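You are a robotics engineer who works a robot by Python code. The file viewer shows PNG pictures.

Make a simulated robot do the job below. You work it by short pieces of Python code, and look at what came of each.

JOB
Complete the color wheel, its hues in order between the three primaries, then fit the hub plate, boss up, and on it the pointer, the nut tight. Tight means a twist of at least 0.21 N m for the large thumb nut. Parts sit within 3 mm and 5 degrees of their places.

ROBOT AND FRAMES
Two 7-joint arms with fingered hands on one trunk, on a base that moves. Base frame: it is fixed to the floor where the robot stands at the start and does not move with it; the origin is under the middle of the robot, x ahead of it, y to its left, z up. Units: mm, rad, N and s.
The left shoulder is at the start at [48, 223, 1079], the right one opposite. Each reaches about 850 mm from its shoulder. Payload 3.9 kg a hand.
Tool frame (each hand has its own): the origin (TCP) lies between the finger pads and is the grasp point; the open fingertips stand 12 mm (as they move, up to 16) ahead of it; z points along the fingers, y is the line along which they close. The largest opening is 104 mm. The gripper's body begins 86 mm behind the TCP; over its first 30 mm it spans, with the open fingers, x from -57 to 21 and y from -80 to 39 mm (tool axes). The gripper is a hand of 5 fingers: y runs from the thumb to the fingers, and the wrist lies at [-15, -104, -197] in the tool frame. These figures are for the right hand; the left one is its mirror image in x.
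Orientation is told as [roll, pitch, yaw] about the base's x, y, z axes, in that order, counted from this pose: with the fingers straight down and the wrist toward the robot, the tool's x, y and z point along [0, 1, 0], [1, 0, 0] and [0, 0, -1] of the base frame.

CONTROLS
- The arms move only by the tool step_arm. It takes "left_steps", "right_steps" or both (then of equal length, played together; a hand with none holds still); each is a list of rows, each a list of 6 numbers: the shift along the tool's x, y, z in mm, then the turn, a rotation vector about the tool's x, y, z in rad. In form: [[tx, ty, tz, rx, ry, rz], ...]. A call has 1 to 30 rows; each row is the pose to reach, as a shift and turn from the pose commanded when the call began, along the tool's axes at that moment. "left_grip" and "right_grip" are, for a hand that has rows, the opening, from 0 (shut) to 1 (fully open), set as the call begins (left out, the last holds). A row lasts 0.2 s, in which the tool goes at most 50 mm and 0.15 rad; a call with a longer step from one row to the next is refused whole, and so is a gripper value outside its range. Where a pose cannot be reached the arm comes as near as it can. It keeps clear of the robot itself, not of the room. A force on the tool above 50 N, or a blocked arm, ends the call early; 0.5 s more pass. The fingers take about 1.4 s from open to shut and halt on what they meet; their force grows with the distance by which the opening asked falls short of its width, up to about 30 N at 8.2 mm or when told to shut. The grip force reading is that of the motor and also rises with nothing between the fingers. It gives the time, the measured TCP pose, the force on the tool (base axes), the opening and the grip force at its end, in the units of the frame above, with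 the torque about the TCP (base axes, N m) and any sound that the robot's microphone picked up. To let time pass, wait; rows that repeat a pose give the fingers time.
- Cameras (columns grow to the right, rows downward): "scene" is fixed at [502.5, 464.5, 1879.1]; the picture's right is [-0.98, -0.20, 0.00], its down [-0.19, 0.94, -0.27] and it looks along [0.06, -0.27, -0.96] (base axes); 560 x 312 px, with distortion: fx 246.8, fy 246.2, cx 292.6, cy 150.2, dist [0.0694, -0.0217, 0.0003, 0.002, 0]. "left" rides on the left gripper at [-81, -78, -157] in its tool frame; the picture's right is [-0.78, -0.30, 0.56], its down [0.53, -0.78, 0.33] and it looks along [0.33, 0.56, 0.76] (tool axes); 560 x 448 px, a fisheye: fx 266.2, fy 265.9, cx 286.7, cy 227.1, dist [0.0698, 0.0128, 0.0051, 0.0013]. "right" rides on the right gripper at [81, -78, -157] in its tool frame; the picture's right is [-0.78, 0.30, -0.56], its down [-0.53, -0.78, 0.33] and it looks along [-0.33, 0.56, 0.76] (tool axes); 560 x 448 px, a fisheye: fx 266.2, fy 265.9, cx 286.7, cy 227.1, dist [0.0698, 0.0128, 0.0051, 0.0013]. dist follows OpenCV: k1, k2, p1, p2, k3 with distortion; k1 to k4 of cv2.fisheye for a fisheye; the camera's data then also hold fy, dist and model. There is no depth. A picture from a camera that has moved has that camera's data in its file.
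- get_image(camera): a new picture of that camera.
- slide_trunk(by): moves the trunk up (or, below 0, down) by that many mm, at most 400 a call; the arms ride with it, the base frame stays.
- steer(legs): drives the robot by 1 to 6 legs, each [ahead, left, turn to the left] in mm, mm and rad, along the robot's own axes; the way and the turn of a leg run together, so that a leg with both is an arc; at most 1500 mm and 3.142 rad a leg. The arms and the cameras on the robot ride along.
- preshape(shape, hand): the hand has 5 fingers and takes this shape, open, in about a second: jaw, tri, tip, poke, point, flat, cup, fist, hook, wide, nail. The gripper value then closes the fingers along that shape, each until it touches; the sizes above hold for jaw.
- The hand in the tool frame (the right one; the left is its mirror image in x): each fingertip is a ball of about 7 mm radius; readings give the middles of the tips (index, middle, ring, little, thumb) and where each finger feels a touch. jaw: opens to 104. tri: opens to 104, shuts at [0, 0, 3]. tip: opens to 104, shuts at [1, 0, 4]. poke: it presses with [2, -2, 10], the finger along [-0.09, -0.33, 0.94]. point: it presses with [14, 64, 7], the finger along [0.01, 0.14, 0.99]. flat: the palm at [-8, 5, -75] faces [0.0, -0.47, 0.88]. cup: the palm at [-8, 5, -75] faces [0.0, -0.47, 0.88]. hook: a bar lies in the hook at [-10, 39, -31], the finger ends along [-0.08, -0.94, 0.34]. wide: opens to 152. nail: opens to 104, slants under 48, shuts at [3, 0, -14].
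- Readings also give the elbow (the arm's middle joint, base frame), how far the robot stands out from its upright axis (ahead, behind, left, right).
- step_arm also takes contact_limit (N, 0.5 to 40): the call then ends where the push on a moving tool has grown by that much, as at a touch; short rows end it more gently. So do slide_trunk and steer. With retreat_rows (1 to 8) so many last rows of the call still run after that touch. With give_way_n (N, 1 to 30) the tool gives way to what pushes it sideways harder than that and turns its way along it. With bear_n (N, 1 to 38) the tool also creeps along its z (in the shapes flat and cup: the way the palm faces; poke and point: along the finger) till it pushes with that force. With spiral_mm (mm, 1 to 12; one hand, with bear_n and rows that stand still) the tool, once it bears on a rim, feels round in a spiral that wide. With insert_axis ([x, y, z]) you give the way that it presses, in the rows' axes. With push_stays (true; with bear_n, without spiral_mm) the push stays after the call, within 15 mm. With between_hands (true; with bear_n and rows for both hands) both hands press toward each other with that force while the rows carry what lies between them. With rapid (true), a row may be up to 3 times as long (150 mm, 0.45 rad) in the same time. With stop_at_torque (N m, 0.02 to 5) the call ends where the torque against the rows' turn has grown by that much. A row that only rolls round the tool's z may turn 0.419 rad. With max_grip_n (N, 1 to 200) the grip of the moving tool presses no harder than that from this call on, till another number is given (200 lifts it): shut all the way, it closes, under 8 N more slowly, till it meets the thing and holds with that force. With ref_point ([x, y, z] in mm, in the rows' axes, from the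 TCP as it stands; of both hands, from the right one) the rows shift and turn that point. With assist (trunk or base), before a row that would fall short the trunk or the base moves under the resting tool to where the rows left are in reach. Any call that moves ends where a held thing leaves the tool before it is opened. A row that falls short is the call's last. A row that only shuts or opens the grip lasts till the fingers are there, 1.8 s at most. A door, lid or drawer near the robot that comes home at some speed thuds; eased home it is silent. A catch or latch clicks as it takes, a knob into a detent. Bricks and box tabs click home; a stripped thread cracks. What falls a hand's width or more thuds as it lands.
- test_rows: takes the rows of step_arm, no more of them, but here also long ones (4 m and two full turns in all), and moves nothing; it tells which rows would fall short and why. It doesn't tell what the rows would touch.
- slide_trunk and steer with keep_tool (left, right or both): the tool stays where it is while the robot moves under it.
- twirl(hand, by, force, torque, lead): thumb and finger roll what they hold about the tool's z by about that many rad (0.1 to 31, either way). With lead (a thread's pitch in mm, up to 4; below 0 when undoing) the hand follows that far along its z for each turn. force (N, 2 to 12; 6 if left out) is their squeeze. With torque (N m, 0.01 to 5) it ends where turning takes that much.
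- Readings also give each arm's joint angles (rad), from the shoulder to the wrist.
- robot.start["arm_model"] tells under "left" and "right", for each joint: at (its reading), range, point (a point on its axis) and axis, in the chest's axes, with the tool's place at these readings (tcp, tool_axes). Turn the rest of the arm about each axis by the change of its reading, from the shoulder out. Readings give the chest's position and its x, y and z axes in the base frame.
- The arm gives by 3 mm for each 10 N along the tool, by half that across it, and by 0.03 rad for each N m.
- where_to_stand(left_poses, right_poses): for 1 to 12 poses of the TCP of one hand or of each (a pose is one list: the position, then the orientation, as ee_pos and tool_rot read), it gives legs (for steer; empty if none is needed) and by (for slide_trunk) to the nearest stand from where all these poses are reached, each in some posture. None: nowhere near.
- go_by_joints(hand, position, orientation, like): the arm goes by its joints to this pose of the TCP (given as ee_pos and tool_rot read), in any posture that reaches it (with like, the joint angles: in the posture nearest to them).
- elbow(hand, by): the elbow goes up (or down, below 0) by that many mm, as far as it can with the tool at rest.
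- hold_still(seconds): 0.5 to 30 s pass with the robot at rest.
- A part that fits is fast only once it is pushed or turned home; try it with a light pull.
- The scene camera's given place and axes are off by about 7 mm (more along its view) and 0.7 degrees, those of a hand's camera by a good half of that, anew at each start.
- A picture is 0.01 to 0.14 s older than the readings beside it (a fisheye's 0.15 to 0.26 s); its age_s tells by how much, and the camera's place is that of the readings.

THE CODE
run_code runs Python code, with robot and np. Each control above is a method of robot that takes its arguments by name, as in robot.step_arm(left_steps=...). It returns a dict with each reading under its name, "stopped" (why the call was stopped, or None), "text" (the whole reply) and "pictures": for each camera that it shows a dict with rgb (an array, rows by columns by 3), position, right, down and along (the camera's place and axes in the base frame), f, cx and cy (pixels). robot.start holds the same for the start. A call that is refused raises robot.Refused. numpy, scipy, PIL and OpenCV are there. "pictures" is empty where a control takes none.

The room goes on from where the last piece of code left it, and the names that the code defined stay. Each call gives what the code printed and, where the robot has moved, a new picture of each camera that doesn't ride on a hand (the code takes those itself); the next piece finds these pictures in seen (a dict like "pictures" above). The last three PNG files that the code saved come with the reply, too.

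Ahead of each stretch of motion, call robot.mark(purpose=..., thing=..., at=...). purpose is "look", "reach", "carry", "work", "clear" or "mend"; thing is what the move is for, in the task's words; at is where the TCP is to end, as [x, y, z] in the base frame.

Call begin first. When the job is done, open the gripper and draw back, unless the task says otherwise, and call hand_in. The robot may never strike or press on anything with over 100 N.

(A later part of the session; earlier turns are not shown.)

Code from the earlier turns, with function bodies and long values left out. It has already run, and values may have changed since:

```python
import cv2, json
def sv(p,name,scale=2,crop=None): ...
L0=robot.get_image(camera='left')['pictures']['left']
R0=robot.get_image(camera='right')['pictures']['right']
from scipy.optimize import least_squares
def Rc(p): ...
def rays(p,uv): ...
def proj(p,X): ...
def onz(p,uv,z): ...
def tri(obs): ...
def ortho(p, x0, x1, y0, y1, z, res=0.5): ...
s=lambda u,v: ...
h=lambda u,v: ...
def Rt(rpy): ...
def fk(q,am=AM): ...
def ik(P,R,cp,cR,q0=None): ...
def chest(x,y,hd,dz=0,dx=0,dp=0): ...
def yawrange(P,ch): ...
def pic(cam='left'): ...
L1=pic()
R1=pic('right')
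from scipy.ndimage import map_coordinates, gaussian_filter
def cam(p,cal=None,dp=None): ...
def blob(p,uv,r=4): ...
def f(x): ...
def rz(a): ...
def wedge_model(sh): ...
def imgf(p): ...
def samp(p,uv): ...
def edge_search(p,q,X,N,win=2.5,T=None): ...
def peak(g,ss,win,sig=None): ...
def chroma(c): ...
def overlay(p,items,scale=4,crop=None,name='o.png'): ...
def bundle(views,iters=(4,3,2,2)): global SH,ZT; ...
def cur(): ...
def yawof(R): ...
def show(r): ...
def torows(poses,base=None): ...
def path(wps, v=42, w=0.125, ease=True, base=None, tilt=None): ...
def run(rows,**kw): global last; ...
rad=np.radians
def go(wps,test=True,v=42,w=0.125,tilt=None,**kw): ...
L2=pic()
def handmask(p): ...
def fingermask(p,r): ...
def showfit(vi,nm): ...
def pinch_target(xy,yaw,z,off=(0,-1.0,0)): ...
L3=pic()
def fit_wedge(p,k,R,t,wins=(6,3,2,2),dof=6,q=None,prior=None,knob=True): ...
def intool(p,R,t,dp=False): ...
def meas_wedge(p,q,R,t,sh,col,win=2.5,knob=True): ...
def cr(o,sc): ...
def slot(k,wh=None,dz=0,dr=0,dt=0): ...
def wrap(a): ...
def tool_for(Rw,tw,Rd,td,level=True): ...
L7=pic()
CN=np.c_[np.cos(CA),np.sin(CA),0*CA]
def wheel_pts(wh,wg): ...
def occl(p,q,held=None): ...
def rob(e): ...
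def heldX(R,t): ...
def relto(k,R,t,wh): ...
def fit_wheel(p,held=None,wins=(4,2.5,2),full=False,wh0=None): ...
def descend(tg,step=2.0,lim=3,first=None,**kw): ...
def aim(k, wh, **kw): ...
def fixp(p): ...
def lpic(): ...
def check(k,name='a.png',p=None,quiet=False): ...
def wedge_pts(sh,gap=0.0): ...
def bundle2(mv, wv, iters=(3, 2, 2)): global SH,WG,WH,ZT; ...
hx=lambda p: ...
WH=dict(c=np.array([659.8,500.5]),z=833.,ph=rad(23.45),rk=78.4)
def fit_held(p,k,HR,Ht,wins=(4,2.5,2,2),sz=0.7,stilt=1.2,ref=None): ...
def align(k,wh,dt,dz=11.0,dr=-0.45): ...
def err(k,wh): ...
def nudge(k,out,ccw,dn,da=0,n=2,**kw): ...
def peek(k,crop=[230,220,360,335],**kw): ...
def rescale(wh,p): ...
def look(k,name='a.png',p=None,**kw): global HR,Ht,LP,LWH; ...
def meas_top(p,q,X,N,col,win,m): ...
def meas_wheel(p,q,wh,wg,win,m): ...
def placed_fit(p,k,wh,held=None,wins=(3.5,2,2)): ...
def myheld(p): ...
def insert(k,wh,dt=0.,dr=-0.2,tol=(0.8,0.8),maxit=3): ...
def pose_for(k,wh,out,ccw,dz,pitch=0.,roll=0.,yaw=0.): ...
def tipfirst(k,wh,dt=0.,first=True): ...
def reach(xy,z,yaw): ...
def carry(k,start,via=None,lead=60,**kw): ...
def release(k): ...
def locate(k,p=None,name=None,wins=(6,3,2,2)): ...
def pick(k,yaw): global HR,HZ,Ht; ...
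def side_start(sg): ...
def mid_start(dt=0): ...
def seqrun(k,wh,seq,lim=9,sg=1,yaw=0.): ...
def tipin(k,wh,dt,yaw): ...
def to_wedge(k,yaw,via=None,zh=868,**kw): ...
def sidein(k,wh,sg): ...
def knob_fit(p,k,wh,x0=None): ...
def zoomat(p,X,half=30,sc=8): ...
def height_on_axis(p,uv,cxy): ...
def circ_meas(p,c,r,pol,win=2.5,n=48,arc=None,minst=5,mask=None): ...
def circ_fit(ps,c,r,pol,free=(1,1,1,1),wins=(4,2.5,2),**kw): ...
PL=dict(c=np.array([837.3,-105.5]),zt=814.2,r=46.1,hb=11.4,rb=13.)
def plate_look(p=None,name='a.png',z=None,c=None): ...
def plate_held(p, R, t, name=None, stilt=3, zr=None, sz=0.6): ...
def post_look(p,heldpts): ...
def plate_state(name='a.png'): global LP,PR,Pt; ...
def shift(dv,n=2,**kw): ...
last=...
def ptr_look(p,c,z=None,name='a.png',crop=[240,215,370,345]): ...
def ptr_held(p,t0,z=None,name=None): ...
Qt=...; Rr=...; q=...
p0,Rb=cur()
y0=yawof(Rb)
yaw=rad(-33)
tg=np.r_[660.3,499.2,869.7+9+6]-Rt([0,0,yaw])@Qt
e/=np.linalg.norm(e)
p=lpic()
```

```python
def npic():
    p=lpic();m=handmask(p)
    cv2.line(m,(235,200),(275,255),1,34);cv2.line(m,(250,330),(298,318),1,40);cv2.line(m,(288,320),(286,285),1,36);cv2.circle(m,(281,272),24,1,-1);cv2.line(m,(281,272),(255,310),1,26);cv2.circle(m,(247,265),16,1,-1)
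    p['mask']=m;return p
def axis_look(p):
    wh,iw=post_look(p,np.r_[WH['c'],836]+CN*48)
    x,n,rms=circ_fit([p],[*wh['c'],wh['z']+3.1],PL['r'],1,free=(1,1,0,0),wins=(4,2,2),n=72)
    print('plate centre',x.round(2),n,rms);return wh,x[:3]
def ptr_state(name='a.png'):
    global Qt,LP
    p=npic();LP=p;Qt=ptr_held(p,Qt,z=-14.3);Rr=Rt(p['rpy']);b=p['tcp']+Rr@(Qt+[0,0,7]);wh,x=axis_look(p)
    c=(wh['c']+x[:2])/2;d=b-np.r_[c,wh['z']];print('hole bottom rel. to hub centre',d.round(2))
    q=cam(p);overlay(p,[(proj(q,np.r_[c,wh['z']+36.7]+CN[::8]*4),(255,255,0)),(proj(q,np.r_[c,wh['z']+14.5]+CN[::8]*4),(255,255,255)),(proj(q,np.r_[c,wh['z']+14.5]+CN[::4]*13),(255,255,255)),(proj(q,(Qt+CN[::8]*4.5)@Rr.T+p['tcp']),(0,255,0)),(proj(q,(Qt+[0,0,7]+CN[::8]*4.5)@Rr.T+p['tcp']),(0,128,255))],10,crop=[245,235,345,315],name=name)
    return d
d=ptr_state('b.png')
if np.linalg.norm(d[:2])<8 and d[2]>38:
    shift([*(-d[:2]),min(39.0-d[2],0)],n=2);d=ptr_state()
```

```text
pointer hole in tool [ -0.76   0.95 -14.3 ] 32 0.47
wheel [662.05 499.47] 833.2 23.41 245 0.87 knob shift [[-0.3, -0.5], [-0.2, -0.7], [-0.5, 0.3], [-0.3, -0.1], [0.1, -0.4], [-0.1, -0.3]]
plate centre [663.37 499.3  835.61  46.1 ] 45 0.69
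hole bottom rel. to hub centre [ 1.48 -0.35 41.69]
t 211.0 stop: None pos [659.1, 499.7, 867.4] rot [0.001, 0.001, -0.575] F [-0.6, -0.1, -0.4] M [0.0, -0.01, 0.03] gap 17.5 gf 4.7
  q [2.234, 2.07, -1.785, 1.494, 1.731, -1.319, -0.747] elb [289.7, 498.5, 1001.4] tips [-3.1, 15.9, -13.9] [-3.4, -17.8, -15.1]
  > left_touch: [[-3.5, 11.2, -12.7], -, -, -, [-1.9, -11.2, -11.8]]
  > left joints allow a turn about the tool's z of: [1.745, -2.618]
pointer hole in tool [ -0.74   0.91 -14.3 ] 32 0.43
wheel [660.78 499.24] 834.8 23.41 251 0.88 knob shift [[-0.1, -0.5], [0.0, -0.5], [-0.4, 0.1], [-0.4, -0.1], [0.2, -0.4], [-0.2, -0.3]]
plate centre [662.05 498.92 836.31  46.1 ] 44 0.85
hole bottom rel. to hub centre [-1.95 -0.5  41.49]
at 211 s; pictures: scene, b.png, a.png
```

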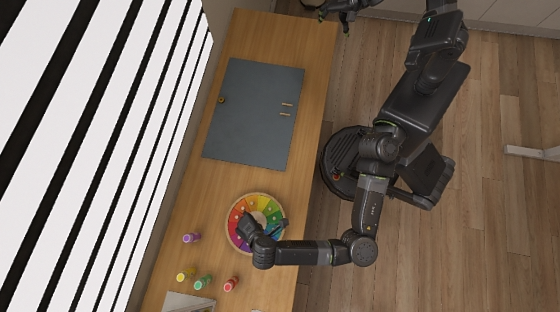

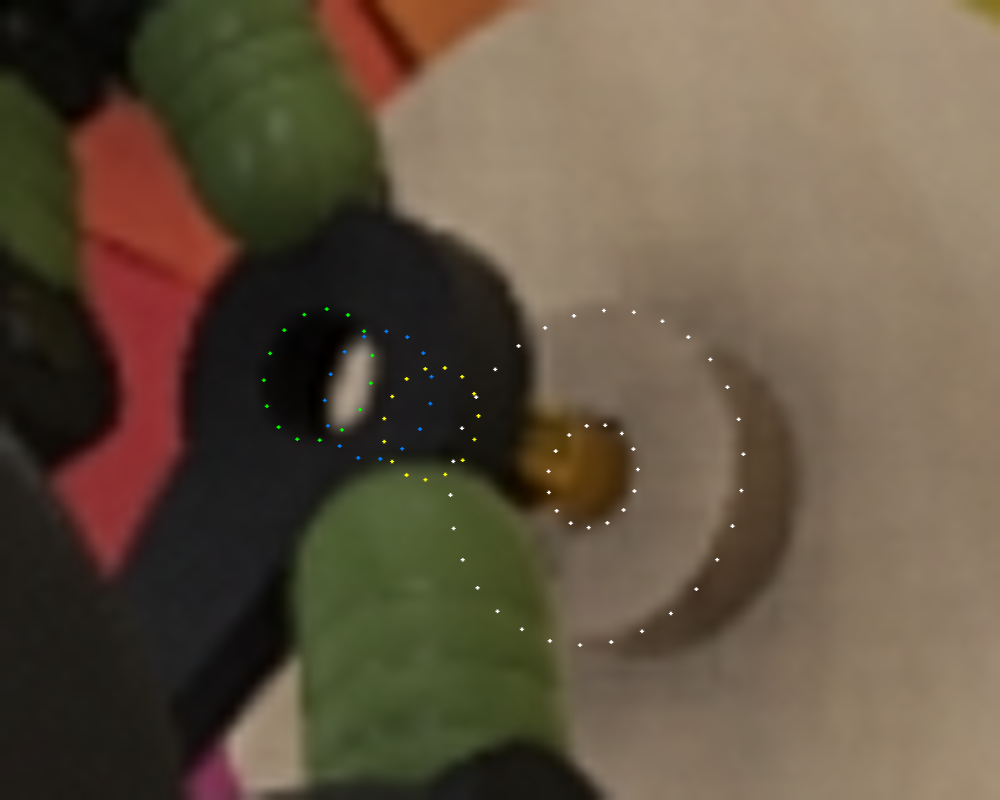

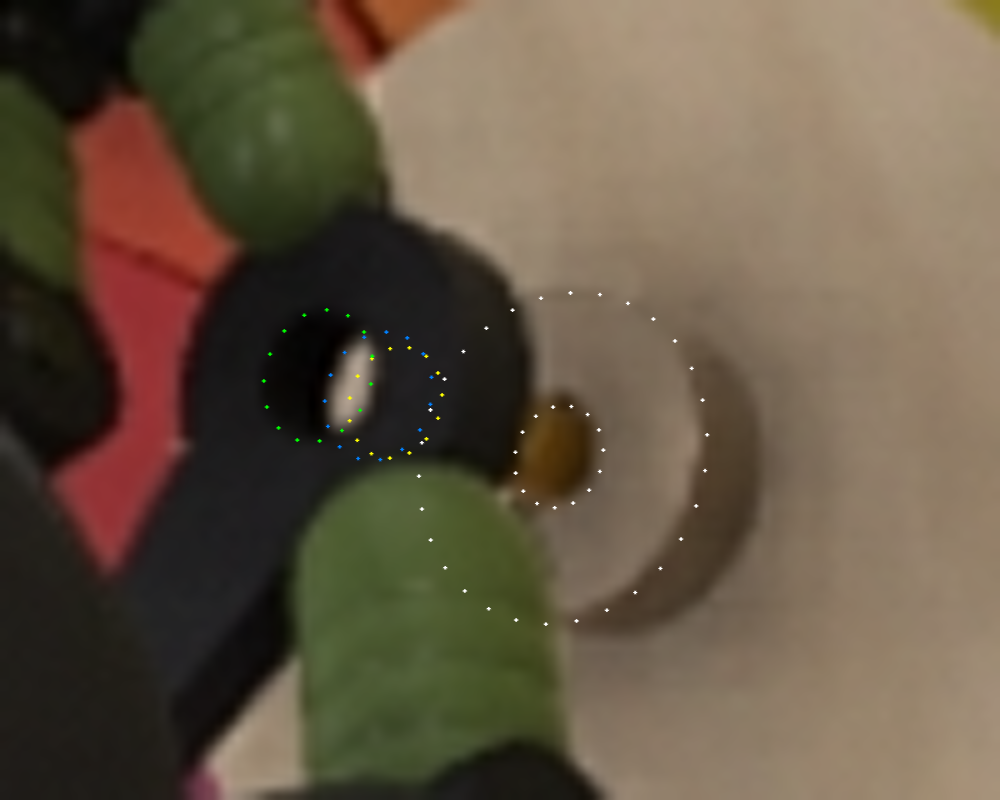

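```python
def axis_look(p):
    wh,iw=post_look(p,np.r_[WH['c'],837]+CN*48)
    x,n,rms=circ_fit([p],[*wh['c'],wh['z']+4.3],PL['r'],1,free=(1,1,0,0),wins=(4,2,2),n=72)
    print('plate centre',x.round(2),n,rms);return wh,x[:3]
def ptr_state(name='a.png'):
    global Qt,LP
    p=npic();LP=p;Qt=ptr_held(p,Qt,z=-14.3);Rr=Rt(p['rpy']);b=p['tcp']+Rr@(Qt+[0,0,7]);wh,x=axis_look(p)
    c=wh['c']+[-.1,-.2];d=b-np.r_[c,wh['z']];print('hole bottom rel. to hub centre',d.round(2))
    q=cam(p);overlay(p,[(proj(q,np.r_[c,wh['z']+36.7]+CN[::8]*4),(255,255,0)),(proj(q,np.r_[c,wh['z']+15.4]+CN[::8]*4),(255,255,255)),(proj(q,np.r_[c,wh['z']+15.4]+CN[::4]*13),(255,255,255)),(proj(q,(Qt+CN[::8]*4.5)@Rr.T+p['tcp']),(0,255,0)),(proj(q,(Qt+[0,0,7]+CN[::8]*4.5)@Rr.T+p['tcp']),(0,128,255))],10,crop=[245,235,345,315],name=name)
    return d
shift([1.0,0.4,-3.6],n=3,contact_limit=2)
d=ptr_state()
```

```text
t 212.0 stop: None pos [660.0, 499.6, 862.5] rot [0.001, 0.001, -0.575] F [-0.5, -0.1, 0.2] M [-0.02, 0.02, -0.01] gap 17.4 gf 5.3
  q [2.234, 2.07, -1.796, 1.491, 1.733, -1.309, -0.75] elb [290.5, 497.4, 1001.3] tips [-3.1, 15.9, -13.9] [-3.4, -17.8, -15.1]
  > left_touch: [[-4.2, 10.8, -13.3], -, -, -, [-2.5, -11.7, -13.3]]
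  > left joints allow a turn about the tool's z of: [1.92, -2.618]
pointer hole in tool [ -0.7    1.09 -14.3 ] 32 0.6
wheel [659.81 499.42] 832.1 23.42 245 0.88 knob shift [[-0.3, -0.4], [-0.2, -0.6], [-0.6, 0.2], [-0.3, -0.3], [0.1, -0.5], [-0.2, -0.6]]
plate centre [661.25 499.37 837.3   46.1 ] 44 0.49
hole bottom rel. to hub centre [ 0.83 -0.81 36.8 ]
at 212 s; pictures: scene, a.png
```

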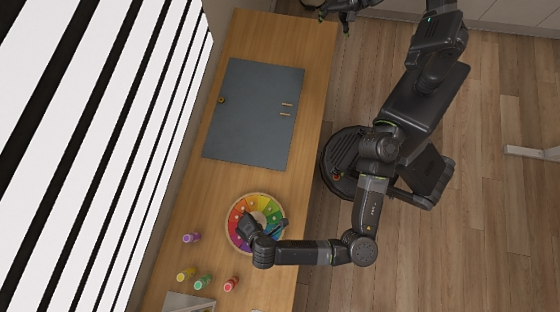

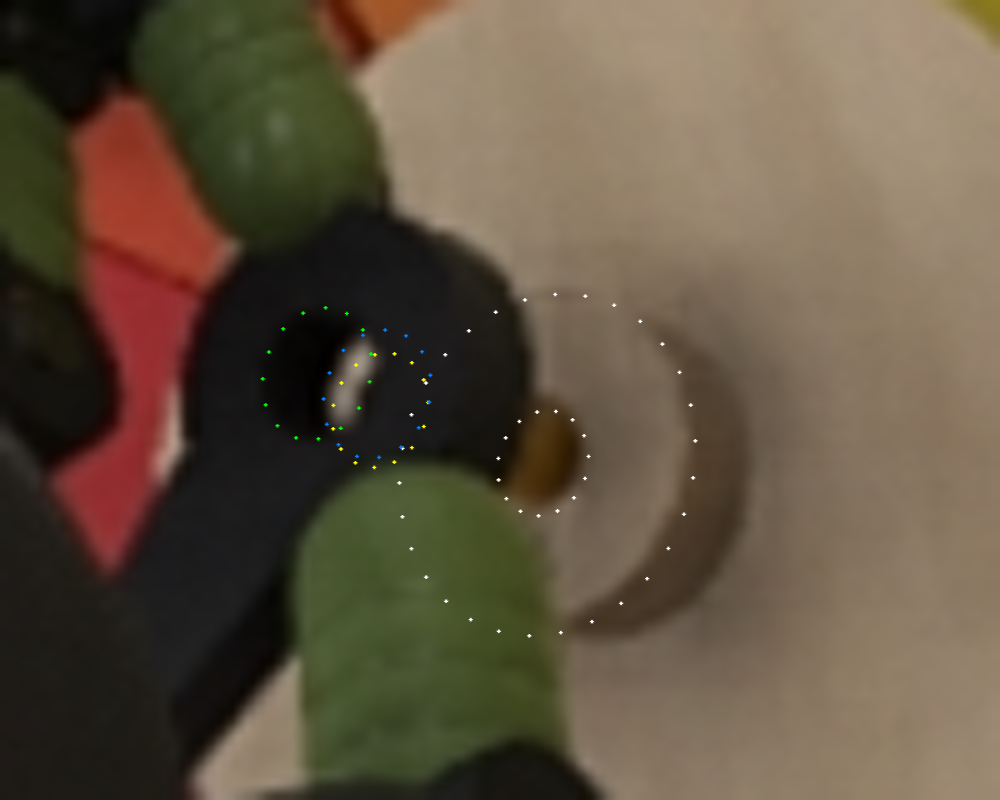

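```python
p0,Rb=cur()
run(torows([(p0+np.r_[0.3,0.7,z],Rb) for z in (-0.6,-1.6,-2.6,-3.8,-5.2,-7,-9)]),contact_limit=2.5)
d=ptr_state()
```

```text
t 213.8 stop: None pos [662.3, 501.1, 853.8] rot [0.001, 0.001, -0.575] F [0.5, -0.1, -0.1] M [0.01, -0.03, 0.03] gap 17.7 gf 4.6
  q [2.236, 2.068, -1.826, 1.478, 1.74, -1.285, -0.766] elb [290.9, 500.6, 1002.6] tips [-3.7, 16.1, -14.7] [-3.4, -17.8, -15.1]
  > left_touch: [[-3.0, 10.4, -12.5], -, -, -, [-2.3, -11.9, -12.3]]
  > left joints allow a turn about the tool's z of: [2.094, -2.618]
pointer hole in tool [ -0.6    0.81 -14.3 ] 32 0.73
wheel [659.5  500.53] 832.1 23.47 242 0.91 knob shift [[-0.5, -0.5], [-0.3, -0.7], [-0.7, 0.1], [-0.4, -0.2], [-0.1, -0.4], [-0.2, -0.5]]
plate centre [661.   500.64 837.76  46.1 ] 43 0.6
hole bottom rel. to hub centre [ 3.25 -0.19 27.64]
at 214 s; pictures: scene, a.png
```

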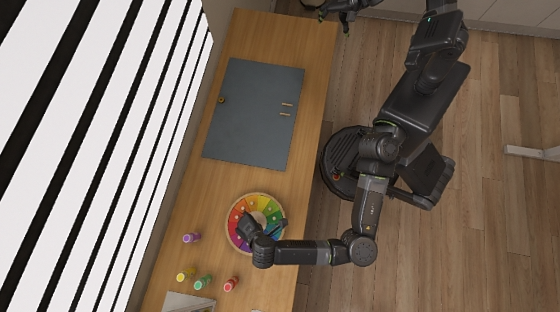

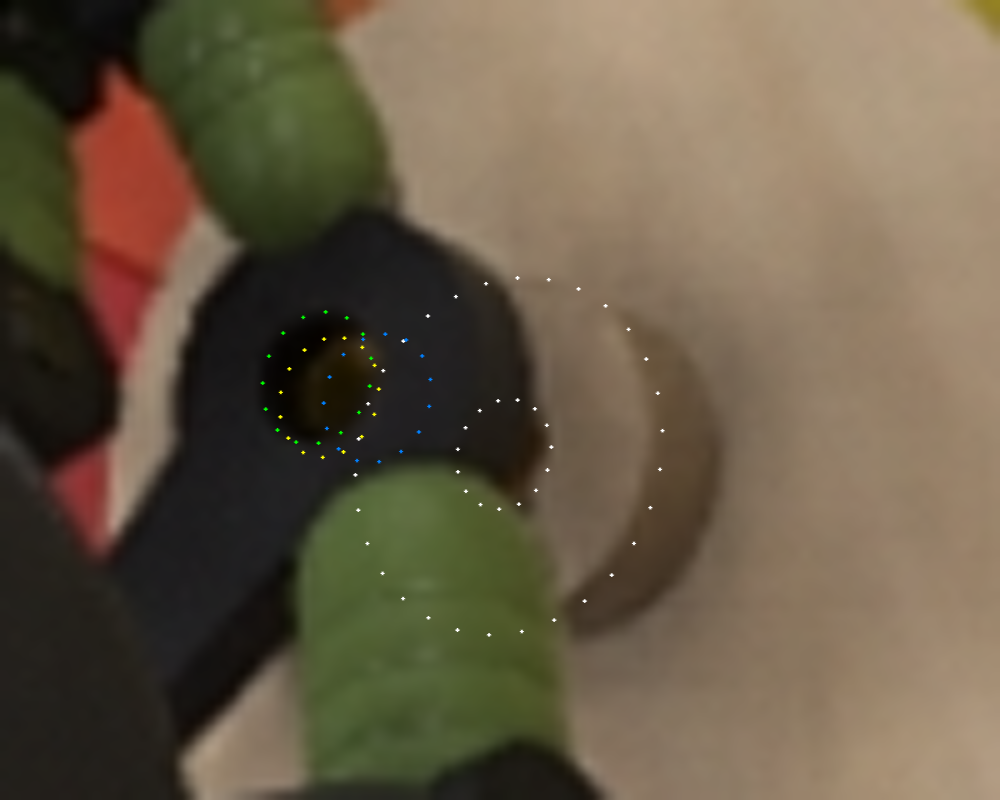

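```python
p0,Rb=cur()
run(torows([(p0+np.r_[-0.3,0,z],Rb) for z in (-2,-4.5,-7,-9.5,-11.5,-13,-14.3,-15.6,-17,-18.2)]),contact_limit=3.0)
p=npic();sv(p,'a.png',8,(220,205,350,335))
```

```text
t 215.2 stop: stopped in row 5 (left hand): the force on the tool changed by as much as was asked; the commanded pose now lies on the row's line, as far along as the tool got pos [660.4, 500.1, 849.0] rot [0.001, 0.001, -0.575] F [0.4, 0.2, 0.2] M [-0.01, 0.0, 0.06] gap 17.7 gf 4.5
  q [2.232, 2.073, -1.836, 1.482, 1.744, -1.272, -0.771] elb [289.9, 497.1, 999.3] tips [-2.7, 15.1, -14.4] [-3.4, -17.8, -15.1]
  > left_touch: [[-3.2, 10.5, -12.1], -, -, -, [-3.4, -10.0, -15.1]]
  > left joints allow a turn about the tool's z of: [2.094, -2.793]
  > stopped in row 5 (left hand): the force on the tool changed by as much as was asked; the commanded pose now lies on the row's line, as far along as the tool got
at 215 s; pictures: scene, a.png
```

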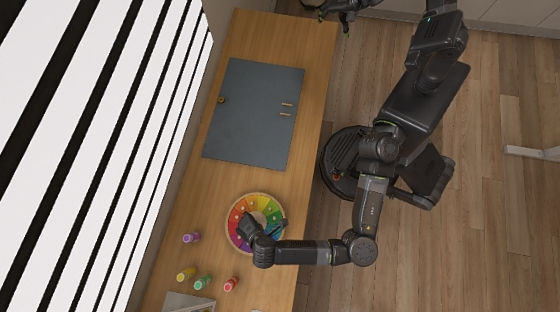

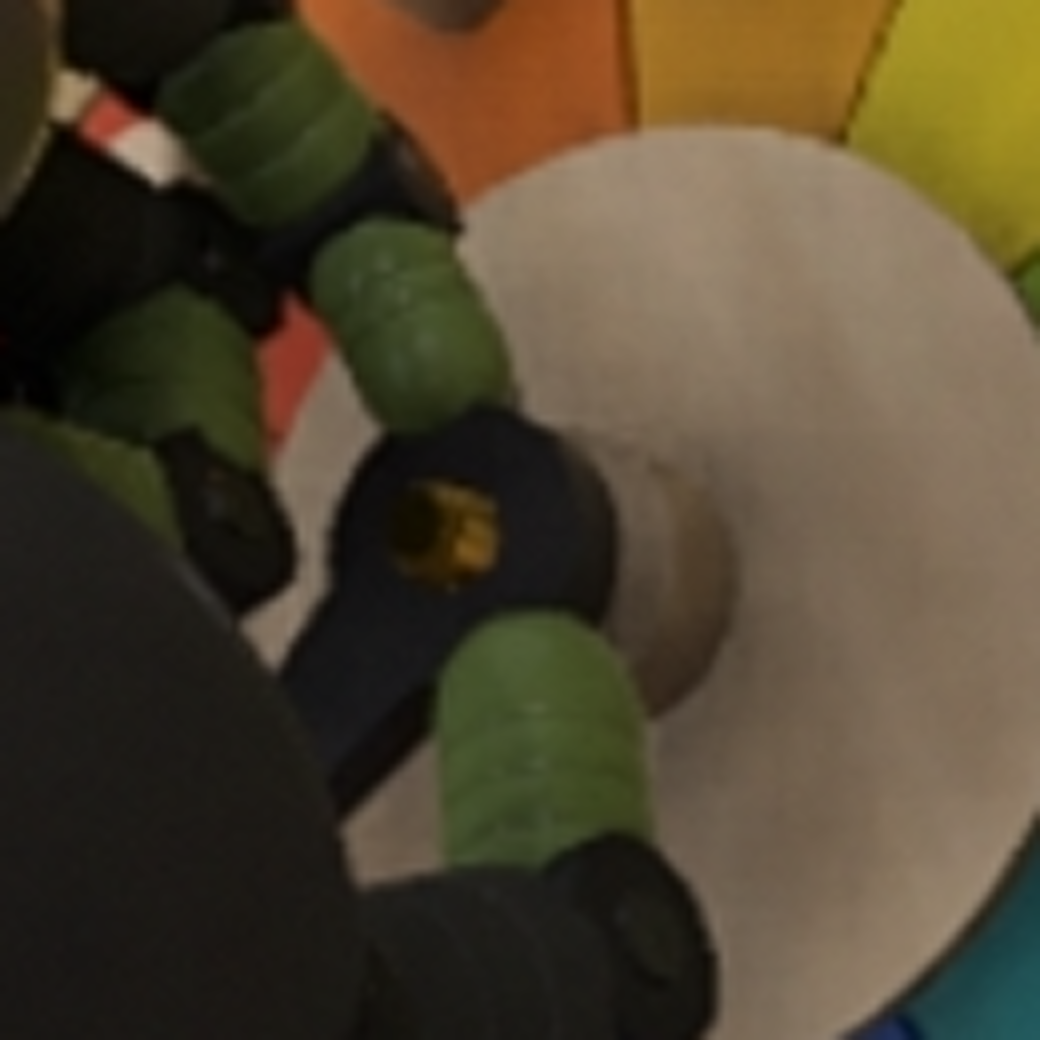

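```python
robot.mark(purpose='work',thing='pointer',at=[661,500,839])
run([[0.6,0,-0.8,0,-0.07,0],[0.8,0,-0.5,0,-0.14,0],[0.8,0,1,0,-0.14,0],[0.8,0,2.5,0,-0.14,0],[0.8,0,4,0,-0.14,0]],ref_point=[-1,0,-13],contact_limit=4)
p=npic();sv(p,'a.png',8,(220,205,350,335))
```

```text
t 216.8 stop: None pos [660.3, 499.6, 844.9] rot [-0.141, 0.0, -0.575] F [0.8, -1.2, -0.2] M [0.03, 0.01, 0.01] gap 17.7 gf 4.6
  q [2.248, 2.016, -1.88, 1.34, 1.862, -1.342, -0.801] elb [305.4, 500.1, 1008.0] tips [-2.7, 15.1, -14.4] [-3.4, -17.8, -15.1]
  > left_touch: [[-3.3, 12.4, -12.9], -, -, -, [-2.6, -11.4, -15.5]]
  > left joints allow a turn about the tool's z of: [1.396, -2.793]
at 217 s; pictures: scene, a.png
```

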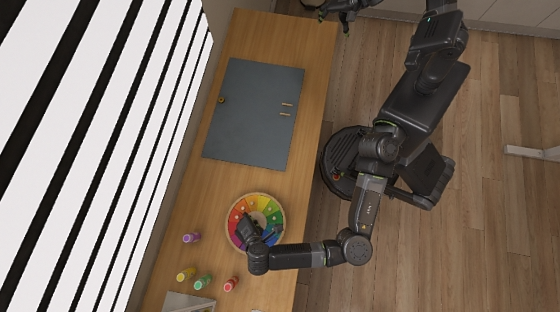

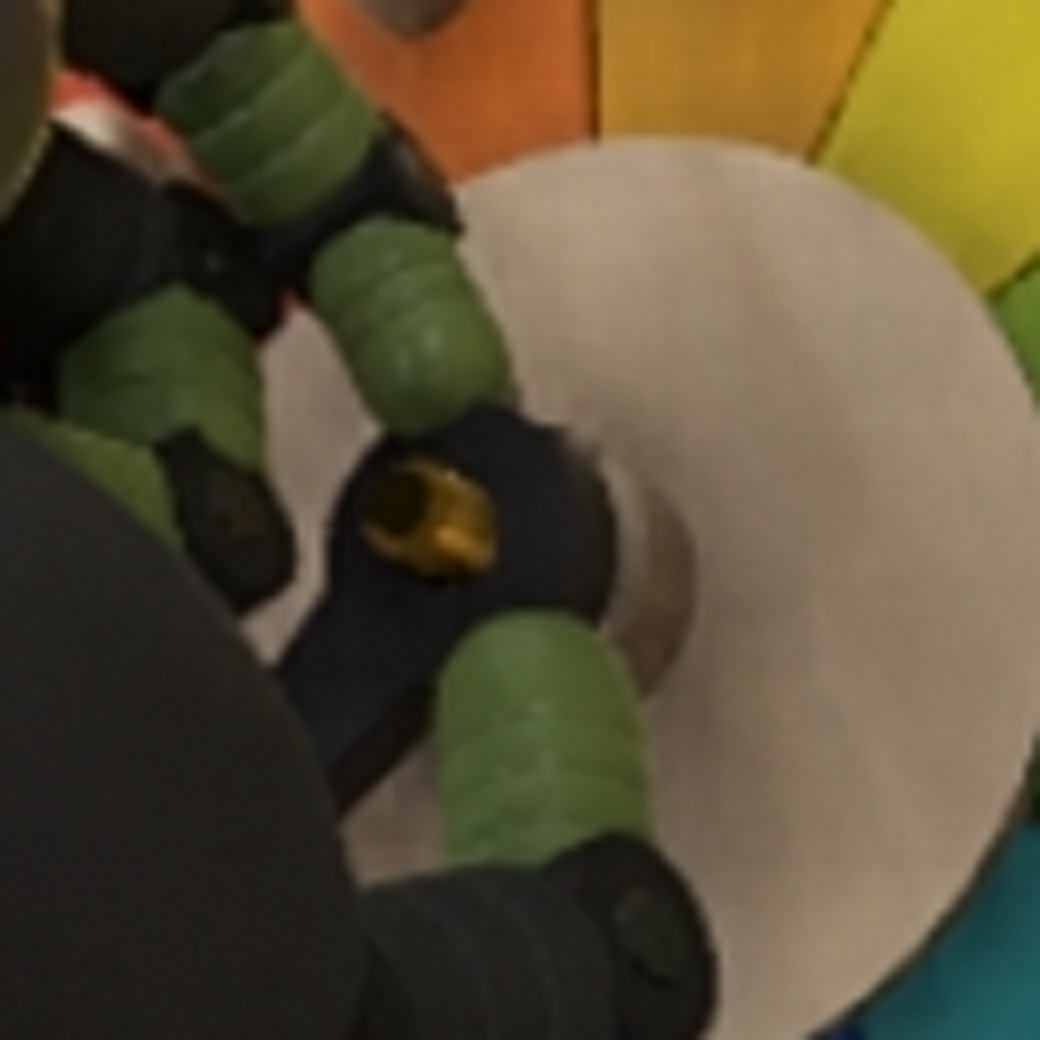

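```python
p0,Rb=cur()
run(torows([(p0+np.r_[0.2,-0.3,z],Rb) for z in (-1.5,-3,-4.3,-5.5,-6.7,-7.8)]),contact_limit=3.0)
p=npic();sv(p,'a.png',8,(220,205,350,335))
```

```text
t 218.5 stop: stopped in row 6 (left hand): the force on the tool changed by as much as was asked; the commanded pose now lies on the row's line, as far along as the tool got pos [659.1, 499.6, 840.5] rot [-0.141, 0.0, -0.575] F [0.5, 0.6, 1.0] M [0.02, -0.01, 0.0] gap 18.0 gf 5.4
  q [2.246, 2.019, -1.89, 1.344, 1.866, -1.33, -0.805] elb [305.4, 500.1, 1008.0] tips [-2.7, 15.1, -14.4] [-3.4, -17.8, -15.1]
  > left_touch: [[-2.9, 10.9, -12.8], -, -, -, [-1.6, -11.1, -14.0]]
  > left joints allow a turn about the tool's z of: [1.396, -2.793]
  > stopped in row 6 (left hand): the force on the tool changed by as much as was asked; the commanded pose now lies on the row's line, as far along as the tool got
at 218 s; pictures: scene, a.png
```

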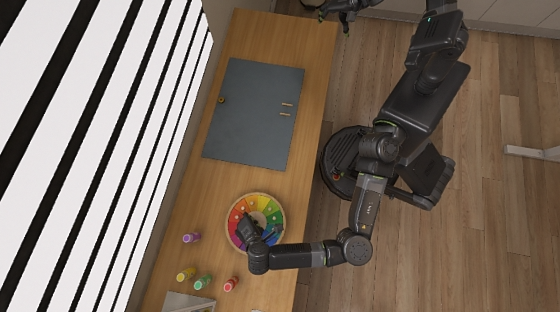

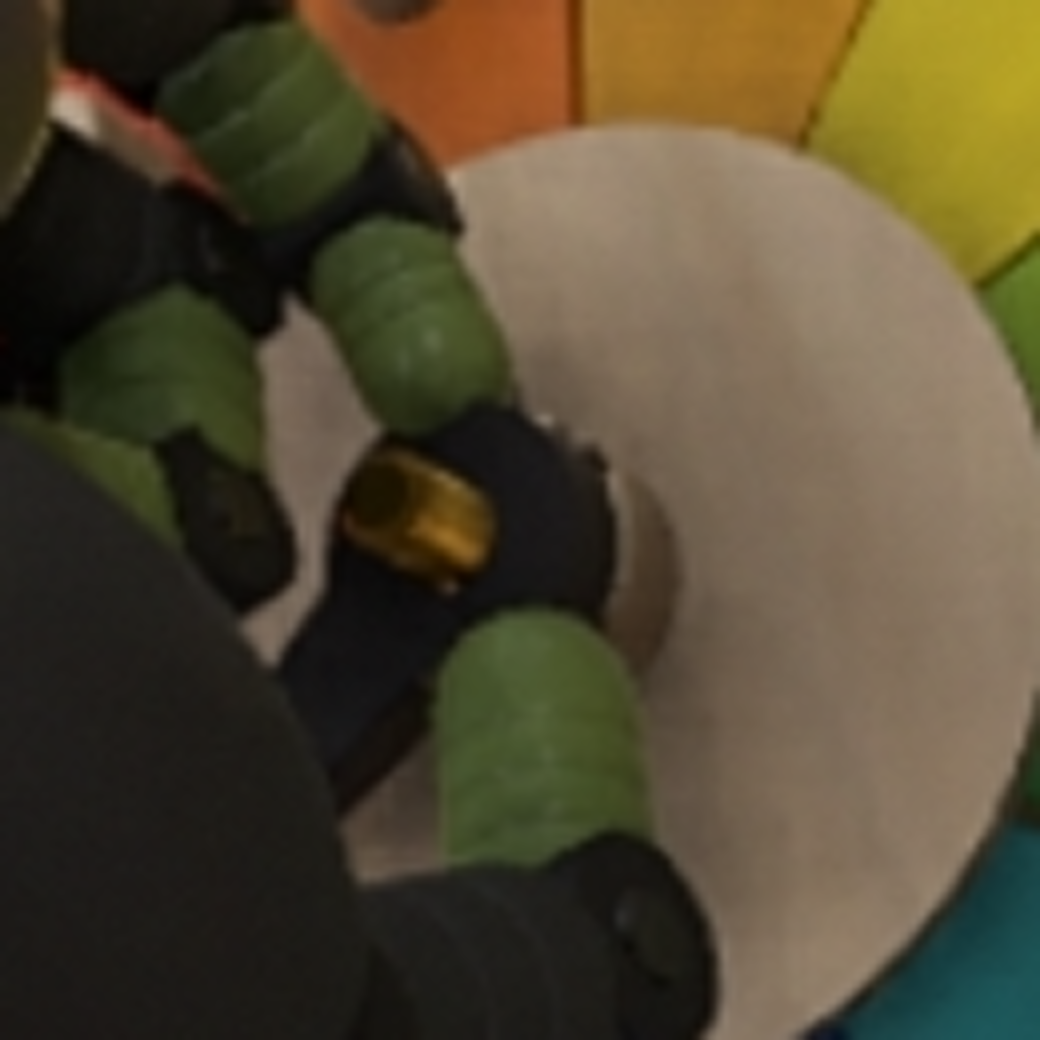

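```python
print('blind corner',tri([(cam(R0),h(745,206)),(cam(L1),h(667,95)),(cam(R1),h(470,35))]))
robot.mark(purpose='clear',thing='pointer',at=[665,470,905])
run([[0,0,0,0,0,0]],left_grip=0.36,max_grip_n=12)
p0,Rb=cur();y0=yawof(Rb)
go([[p0[0],p0[1],p0[2]+26,y0],[p0[0]+14,p0[1]-22,900,y0+.05],[p0[0]+40,p0[1]-75,915,y0+.14]],v=24)
last=robot.preshape(shape='tip',hand='left');show(last)
p=lpic();sv(p,'a.png');sv(pic('scene'),'s.png',10,(215,180,315,265))
```

```text
blind corner (array([1004.07330069, -227.57962627,  989.4213005 ]), [[0.2, 1.3], [-1.1, -1.1], [-1.3, -0.5]])
t 220.0 stop: None pos [658.8, 499.5, 840.2] rot [-0.141, 0.0, -0.575] F [0.4, 0.7, -0.1] M [0.05, 0.0, -0.02] gap 37.8 gf 0.1
  q [2.246, 2.021, -1.89, 1.346, 1.866, -1.33, -0.805] elb [304.9, 500.0, 1003.6] tips [-0.9, 26.3, -14.4] [-1.6, -26.2, -15.4]
  > left_mean force: [0.3, -0.2, 0.43]
  > left joints allow a turn about the tool's z of: [1.396, -2.793]
t 222.1 stop: None pos [699.1, 425.8, 912.9] rot [-0.003, -0.001, -0.439] F [0.9, -0.2, 0.6] M [-0.01, 0.01, -0.02] gap 37.6 gf 0.1
  q [2.196, 1.955, -1.751, 1.681, 1.611, -1.251, -0.309] elb [317.1, 497.7, 1026.8] tips [-0.9, 26.3, -14.4] [-1.6, -26.2, -15.4]
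  > left joints allow a turn about the tool's z of: [1.92, -1.92]
t 223.0 stop: None pos [699.0, 425.8, 913.1] rot [-0.004, -0.001, -0.442] F [-0.4, -0.6, -0.3] M [-0.04, 0.0, -0.01] gap 97.2 gf 0.0
  q [2.196, 1.955, -1.751, 1.681, 1.613, -1.251, -0.311] elb [317.1, 497.7, 1026.8] tips [0.5, 57.7, 3.0] [-1.2, -58.7, 2.0]
at 223 s; pictures: scene, a.png, s.png
```

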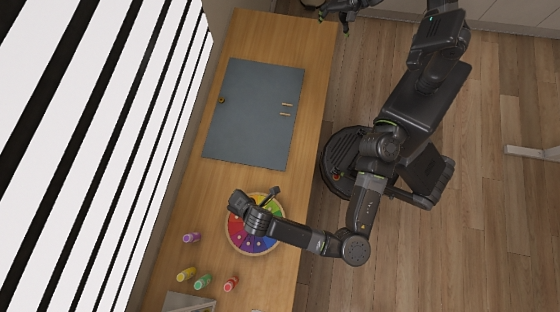

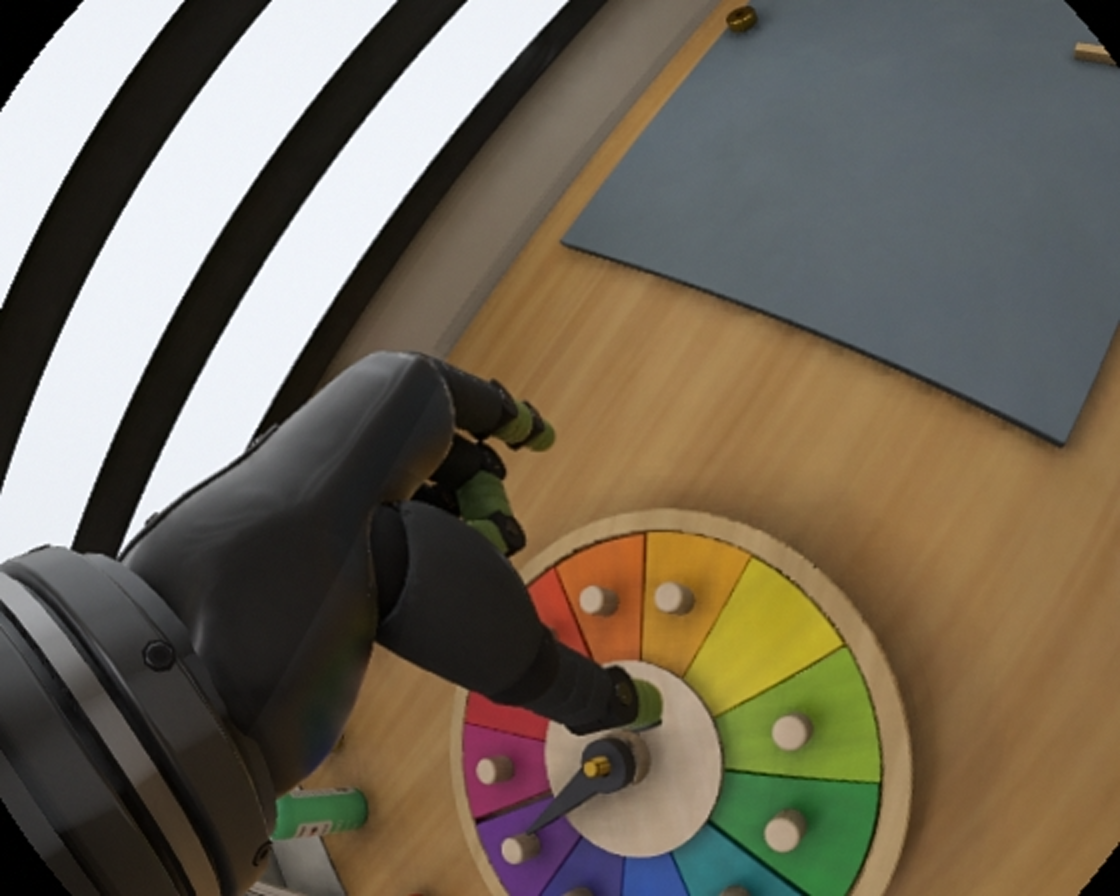

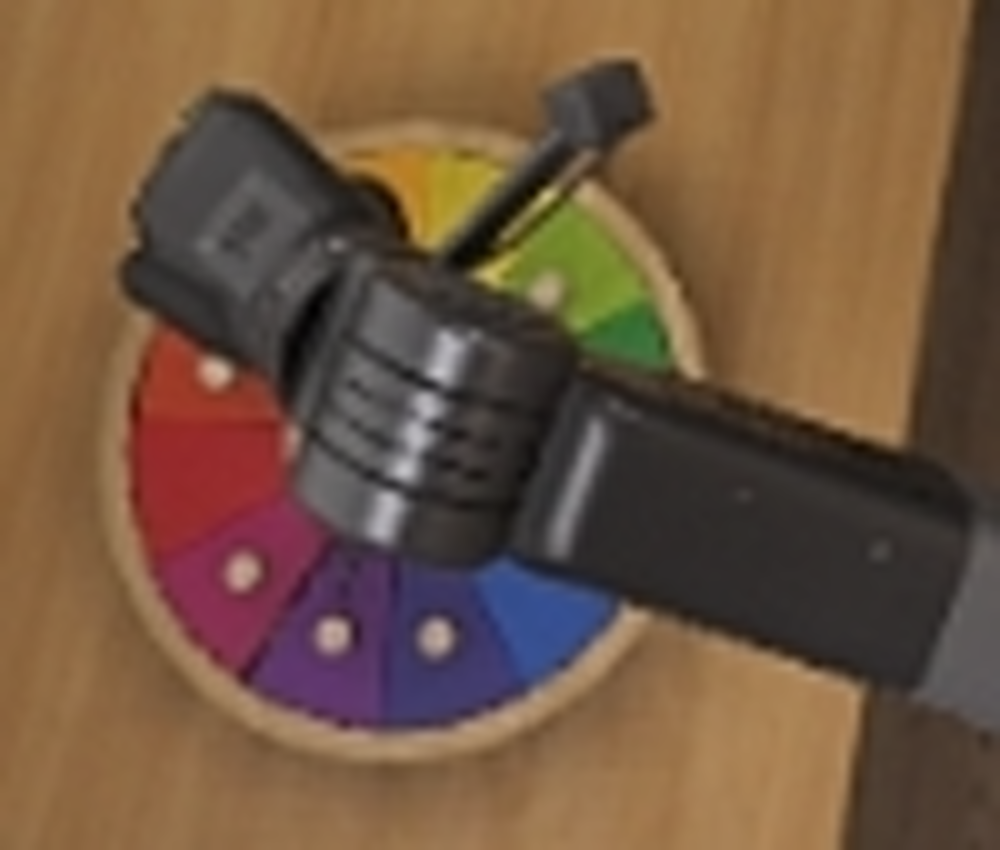

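```python
def trans(p,ydir=0.15):
    q=cam(p);A=np.radians(np.linspace(-60,35,1900));X=q['position']+300*np.c_[np.cos(A),np.full_like(A,ydir),np.sin(A)]
    u=proj(q,X);ok=(u[:,0]>1)&(u[:,0]<558)&(u[:,1]>1)&(u[:,1]<p['rgb'].shape[0]-2);b=samp(p,u).mean(1)
    w=(b>170)&(samp(p,u)[:,2]>170);i=np.where((w[1:]!=w[:-1])&ok[1:])[0];return q['position'][[0,2]],A[i]
T=[trans(x,yd) for x,yd in ((L1,-.1),(L2,0.3),(L3,.3),(L0,0.0),(p,0.0),(L7,0.0))]
for c,a in T: print(c.round(),np.degrees(a).round(1)[:9])
for j in range(6):
    A_=[];b_=[]
    for c,a in T:
        if len(a)>j: n=np.array([-np.sin(a[j]),np.cos(a[j])]);A_.append(n);b_.append(n@c)
    x,res,_,_=np.linalg.lstsq(np.array(A_),np.array(b_),rcond=None);print(j,x.round(1),np.sqrt(res/len(A_)).round(1))
```

```text
[ 664. 1216.] [-39.9 -33.6 -29.7 -21.5 -16.1  -5.9   1.1]
[ 672. 1039.] []
[674. 990.] []
[ 465. 1217.] [-28.3 -23.1 -20.  -14.1 -10.3]
[ 596. 1067.] [-19.3 -11.6  -6.4   2.1   7.9  14.4]
[ 630. 1026.] [-15.1  -6.4  -0.5   8.9]
0 [1016.9  920.8] [0.7]
1 [1015.4  982.2] [0.8]
2 [1002.6 1022.3] [0.7]
3 [ 999.4 1083.3] [0.8]
4 [ 991.1 1122. ] [0.1]
5 [1028.2 1178.6] []
at 223 s; pictures: none, as the robot has not moved
```

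```python
NUT=dict(c=np.array([948.8,-8.7]),zt=823.5,r=13.2)
p0,Rb=cur();y0=yawof(Rb);yaw=rad(-12);tg=np.r_[NUT['c']+[-9,2],856];e=tg[:2]-p0[:2];e/=np.linalg.norm(e)
robot.mark(purpose='reach',thing='nut',at=[949,-9,823])
r=go([[*(p0[:2]+e*200),900,y0+.1],[*(tg[:2]-e*50+[-12,0]),872,yaw],[*tg,yaw]],left_grip=0.40)
def nut_look(p,c,z=None,name='a.png',crop=[240,215,370,345]):
    z=NUT['zt']-0.35*(p['raw'][0][2]-p['position'][2]) if z is None else z
    x2,n2,rms2=circ_fit([p],[*c,z],4.05,-1,free=(1,1,0,0),wins=(5,3,2),n=24,minst=3)
    x,n,rms=circ_fit([p],x2[:3],NUT['r'],0,free=(1,1,0,0),wins=(3,2),arc=(-1,0.2),minst=4)
    print('nut rim',x.round(1),n,rms,'hole',x2.round(1),n2,rms2,'in tool',(Rt(p['rpy']).T@(x2[:3]-p['tcp'])).round(1))
    q=cam(p);overlay(p,[(proj(q,x2[:3]+CN[::3]*NUT['r']),(255,0,0)),(proj(q,x2[:3]-[0,0,13.3]+CN[::3]*NUT['r']),(0,0,255)),(proj(q,x2[:3]+CN[::8]*4.05),(0,255,0))],8,crop=crop,name=name);return x2[:3]
if r: p=lpic();X=nut_look(p,NUT['c'])
```

```text
t 226.5 stop: None pos [943.2, -8.2, 855.2] rot [0.005, 0.001, -0.203] F [1.5, 0.0, -0.5] M [0.0, -0.02, 0.01] gap 41.9 gf 0.1
  q [1.801, 0.576, -1.866, 0.922, 1.375, -0.89, 0.7] elb [606.7, 215.4, 1095.1] tips [0.1, 28.6, 4.6] [-0.2, -29.4, 2.7]
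  > left joints allow a turn about the tool's z of: [0.698, -0.873]
nut rim [946.9  -8.7 823.4  13.2] 27 0.47 hole [946.9  -8.9 823.4   4. ] 24 0.33 in tool [-0.1  3.8 31.8]
at 227 s; pictures: scene, a.png
```

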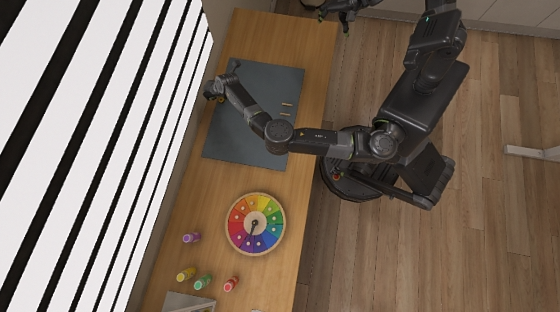

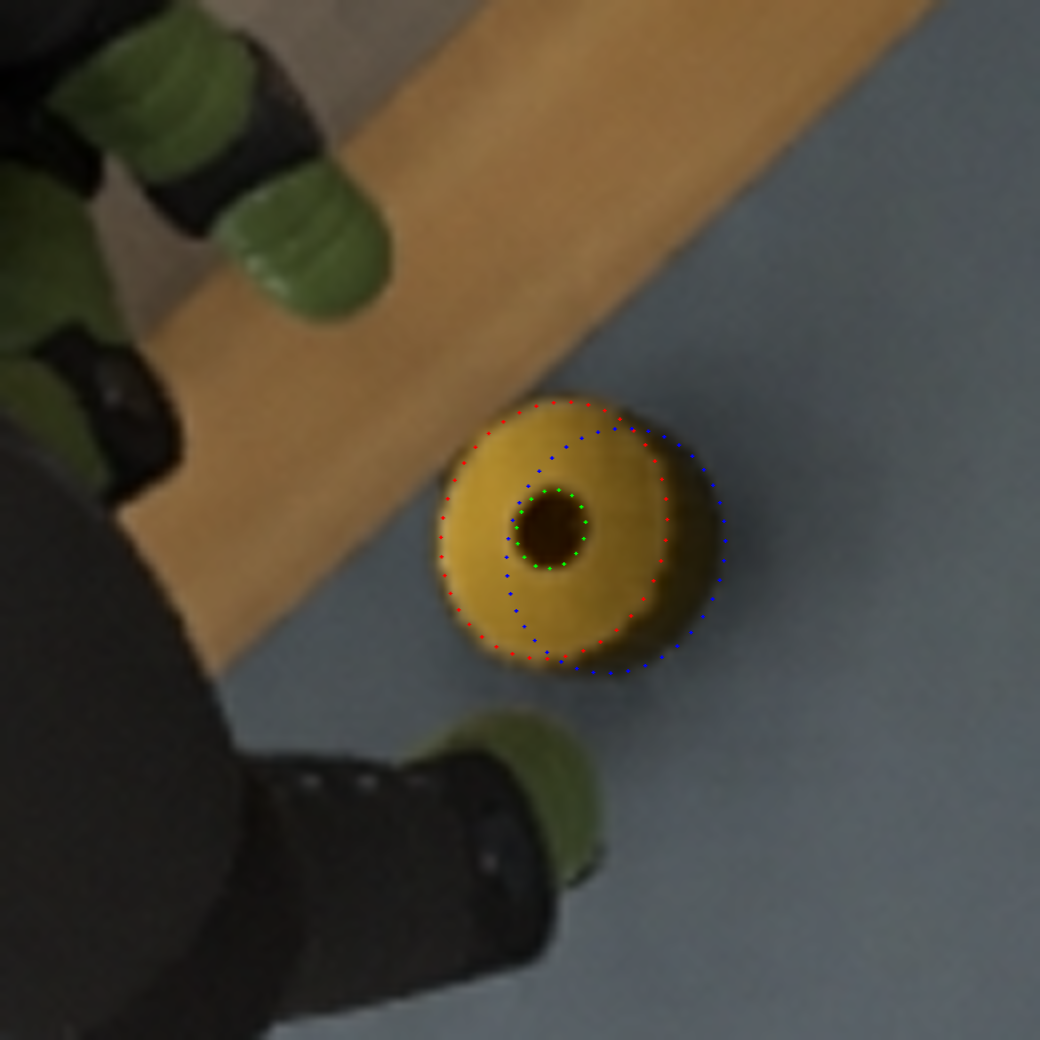

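```python
run([[0.4,2.2,7,0,0,0],[0.7,3.8,17,0,0,0],[0.7,3.8,26,0,0,0],[0.7,3.8,30.8,0,0,0]])
p=lpic();X=nut_look(p,X[:2])
```

```text
t 228.5 stop: None pos [945.7, -9.0, 826.0] rot [0.005, -0.001, -0.202] F [-0.6, -0.4, 0.1] M [0.02, -0.03, 0.0] gap 41.9 gf 0.1
  q [1.744, 0.562, -1.861, 0.888, 1.353, -0.843, 0.705] elb [606.0, 207.3, 1076.3] tips [0.1, 28.6, 4.6] [-0.2, -29.4, 2.7]
  > left joints allow a turn about the tool's z of: [0.698, -0.873]
nut rim [947.6  -9.7 823.3  13.2] 27 0.71 hole [946.4  -9.1 823.3   4. ] 19 0.88 in tool [0.  0.7 2.7]
at 229 s; pictures: scene, a.png
```

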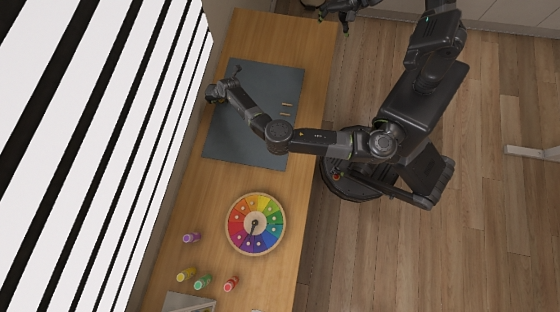

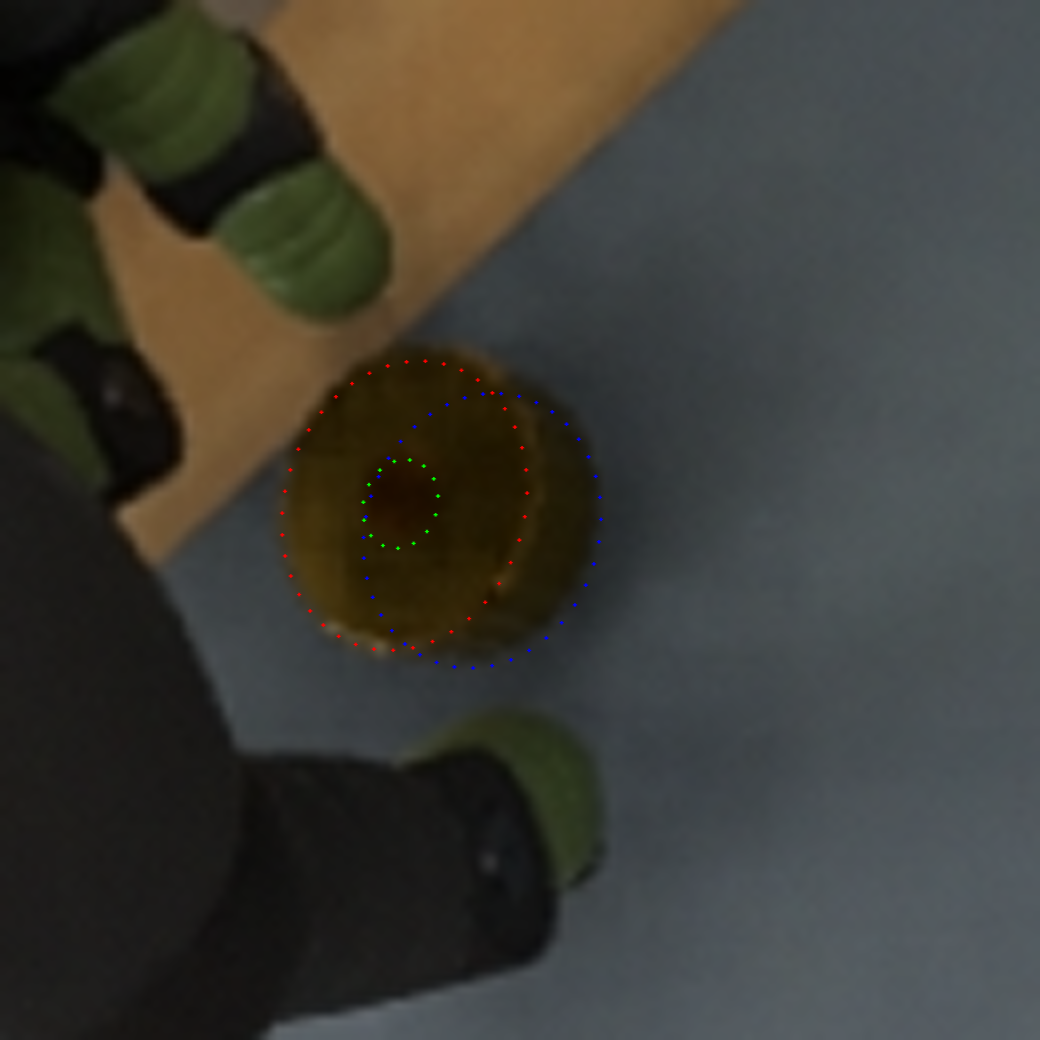

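```python
import inspect
print(cur()[0], yawof(cur()[1]))
show(last)
p=lpic()
sv(p,'a.png',2,None) if True else None
```

```text
[945.7  -9.  826. ] -0.202
t 228.5 stop: None pos [945.7, -9.0, 826.0] rot [0.005, -0.001, -0.202] F [-0.6, -0.4, 0.1] M [0.02, -0.03, 0.0] gap 41.9 gf 0.1
  q [1.744, 0.562, -1.861, 0.888, 1.353, -0.843, 0.705] elb [606.0, 207.3, 1076.3] tips [0.1, 28.6, 4.6] [-0.2, -29.4, 2.7]
  > left joints allow a turn about the tool's z of: [0.698, -0.873]
at 229 s; pictures: a.png
```

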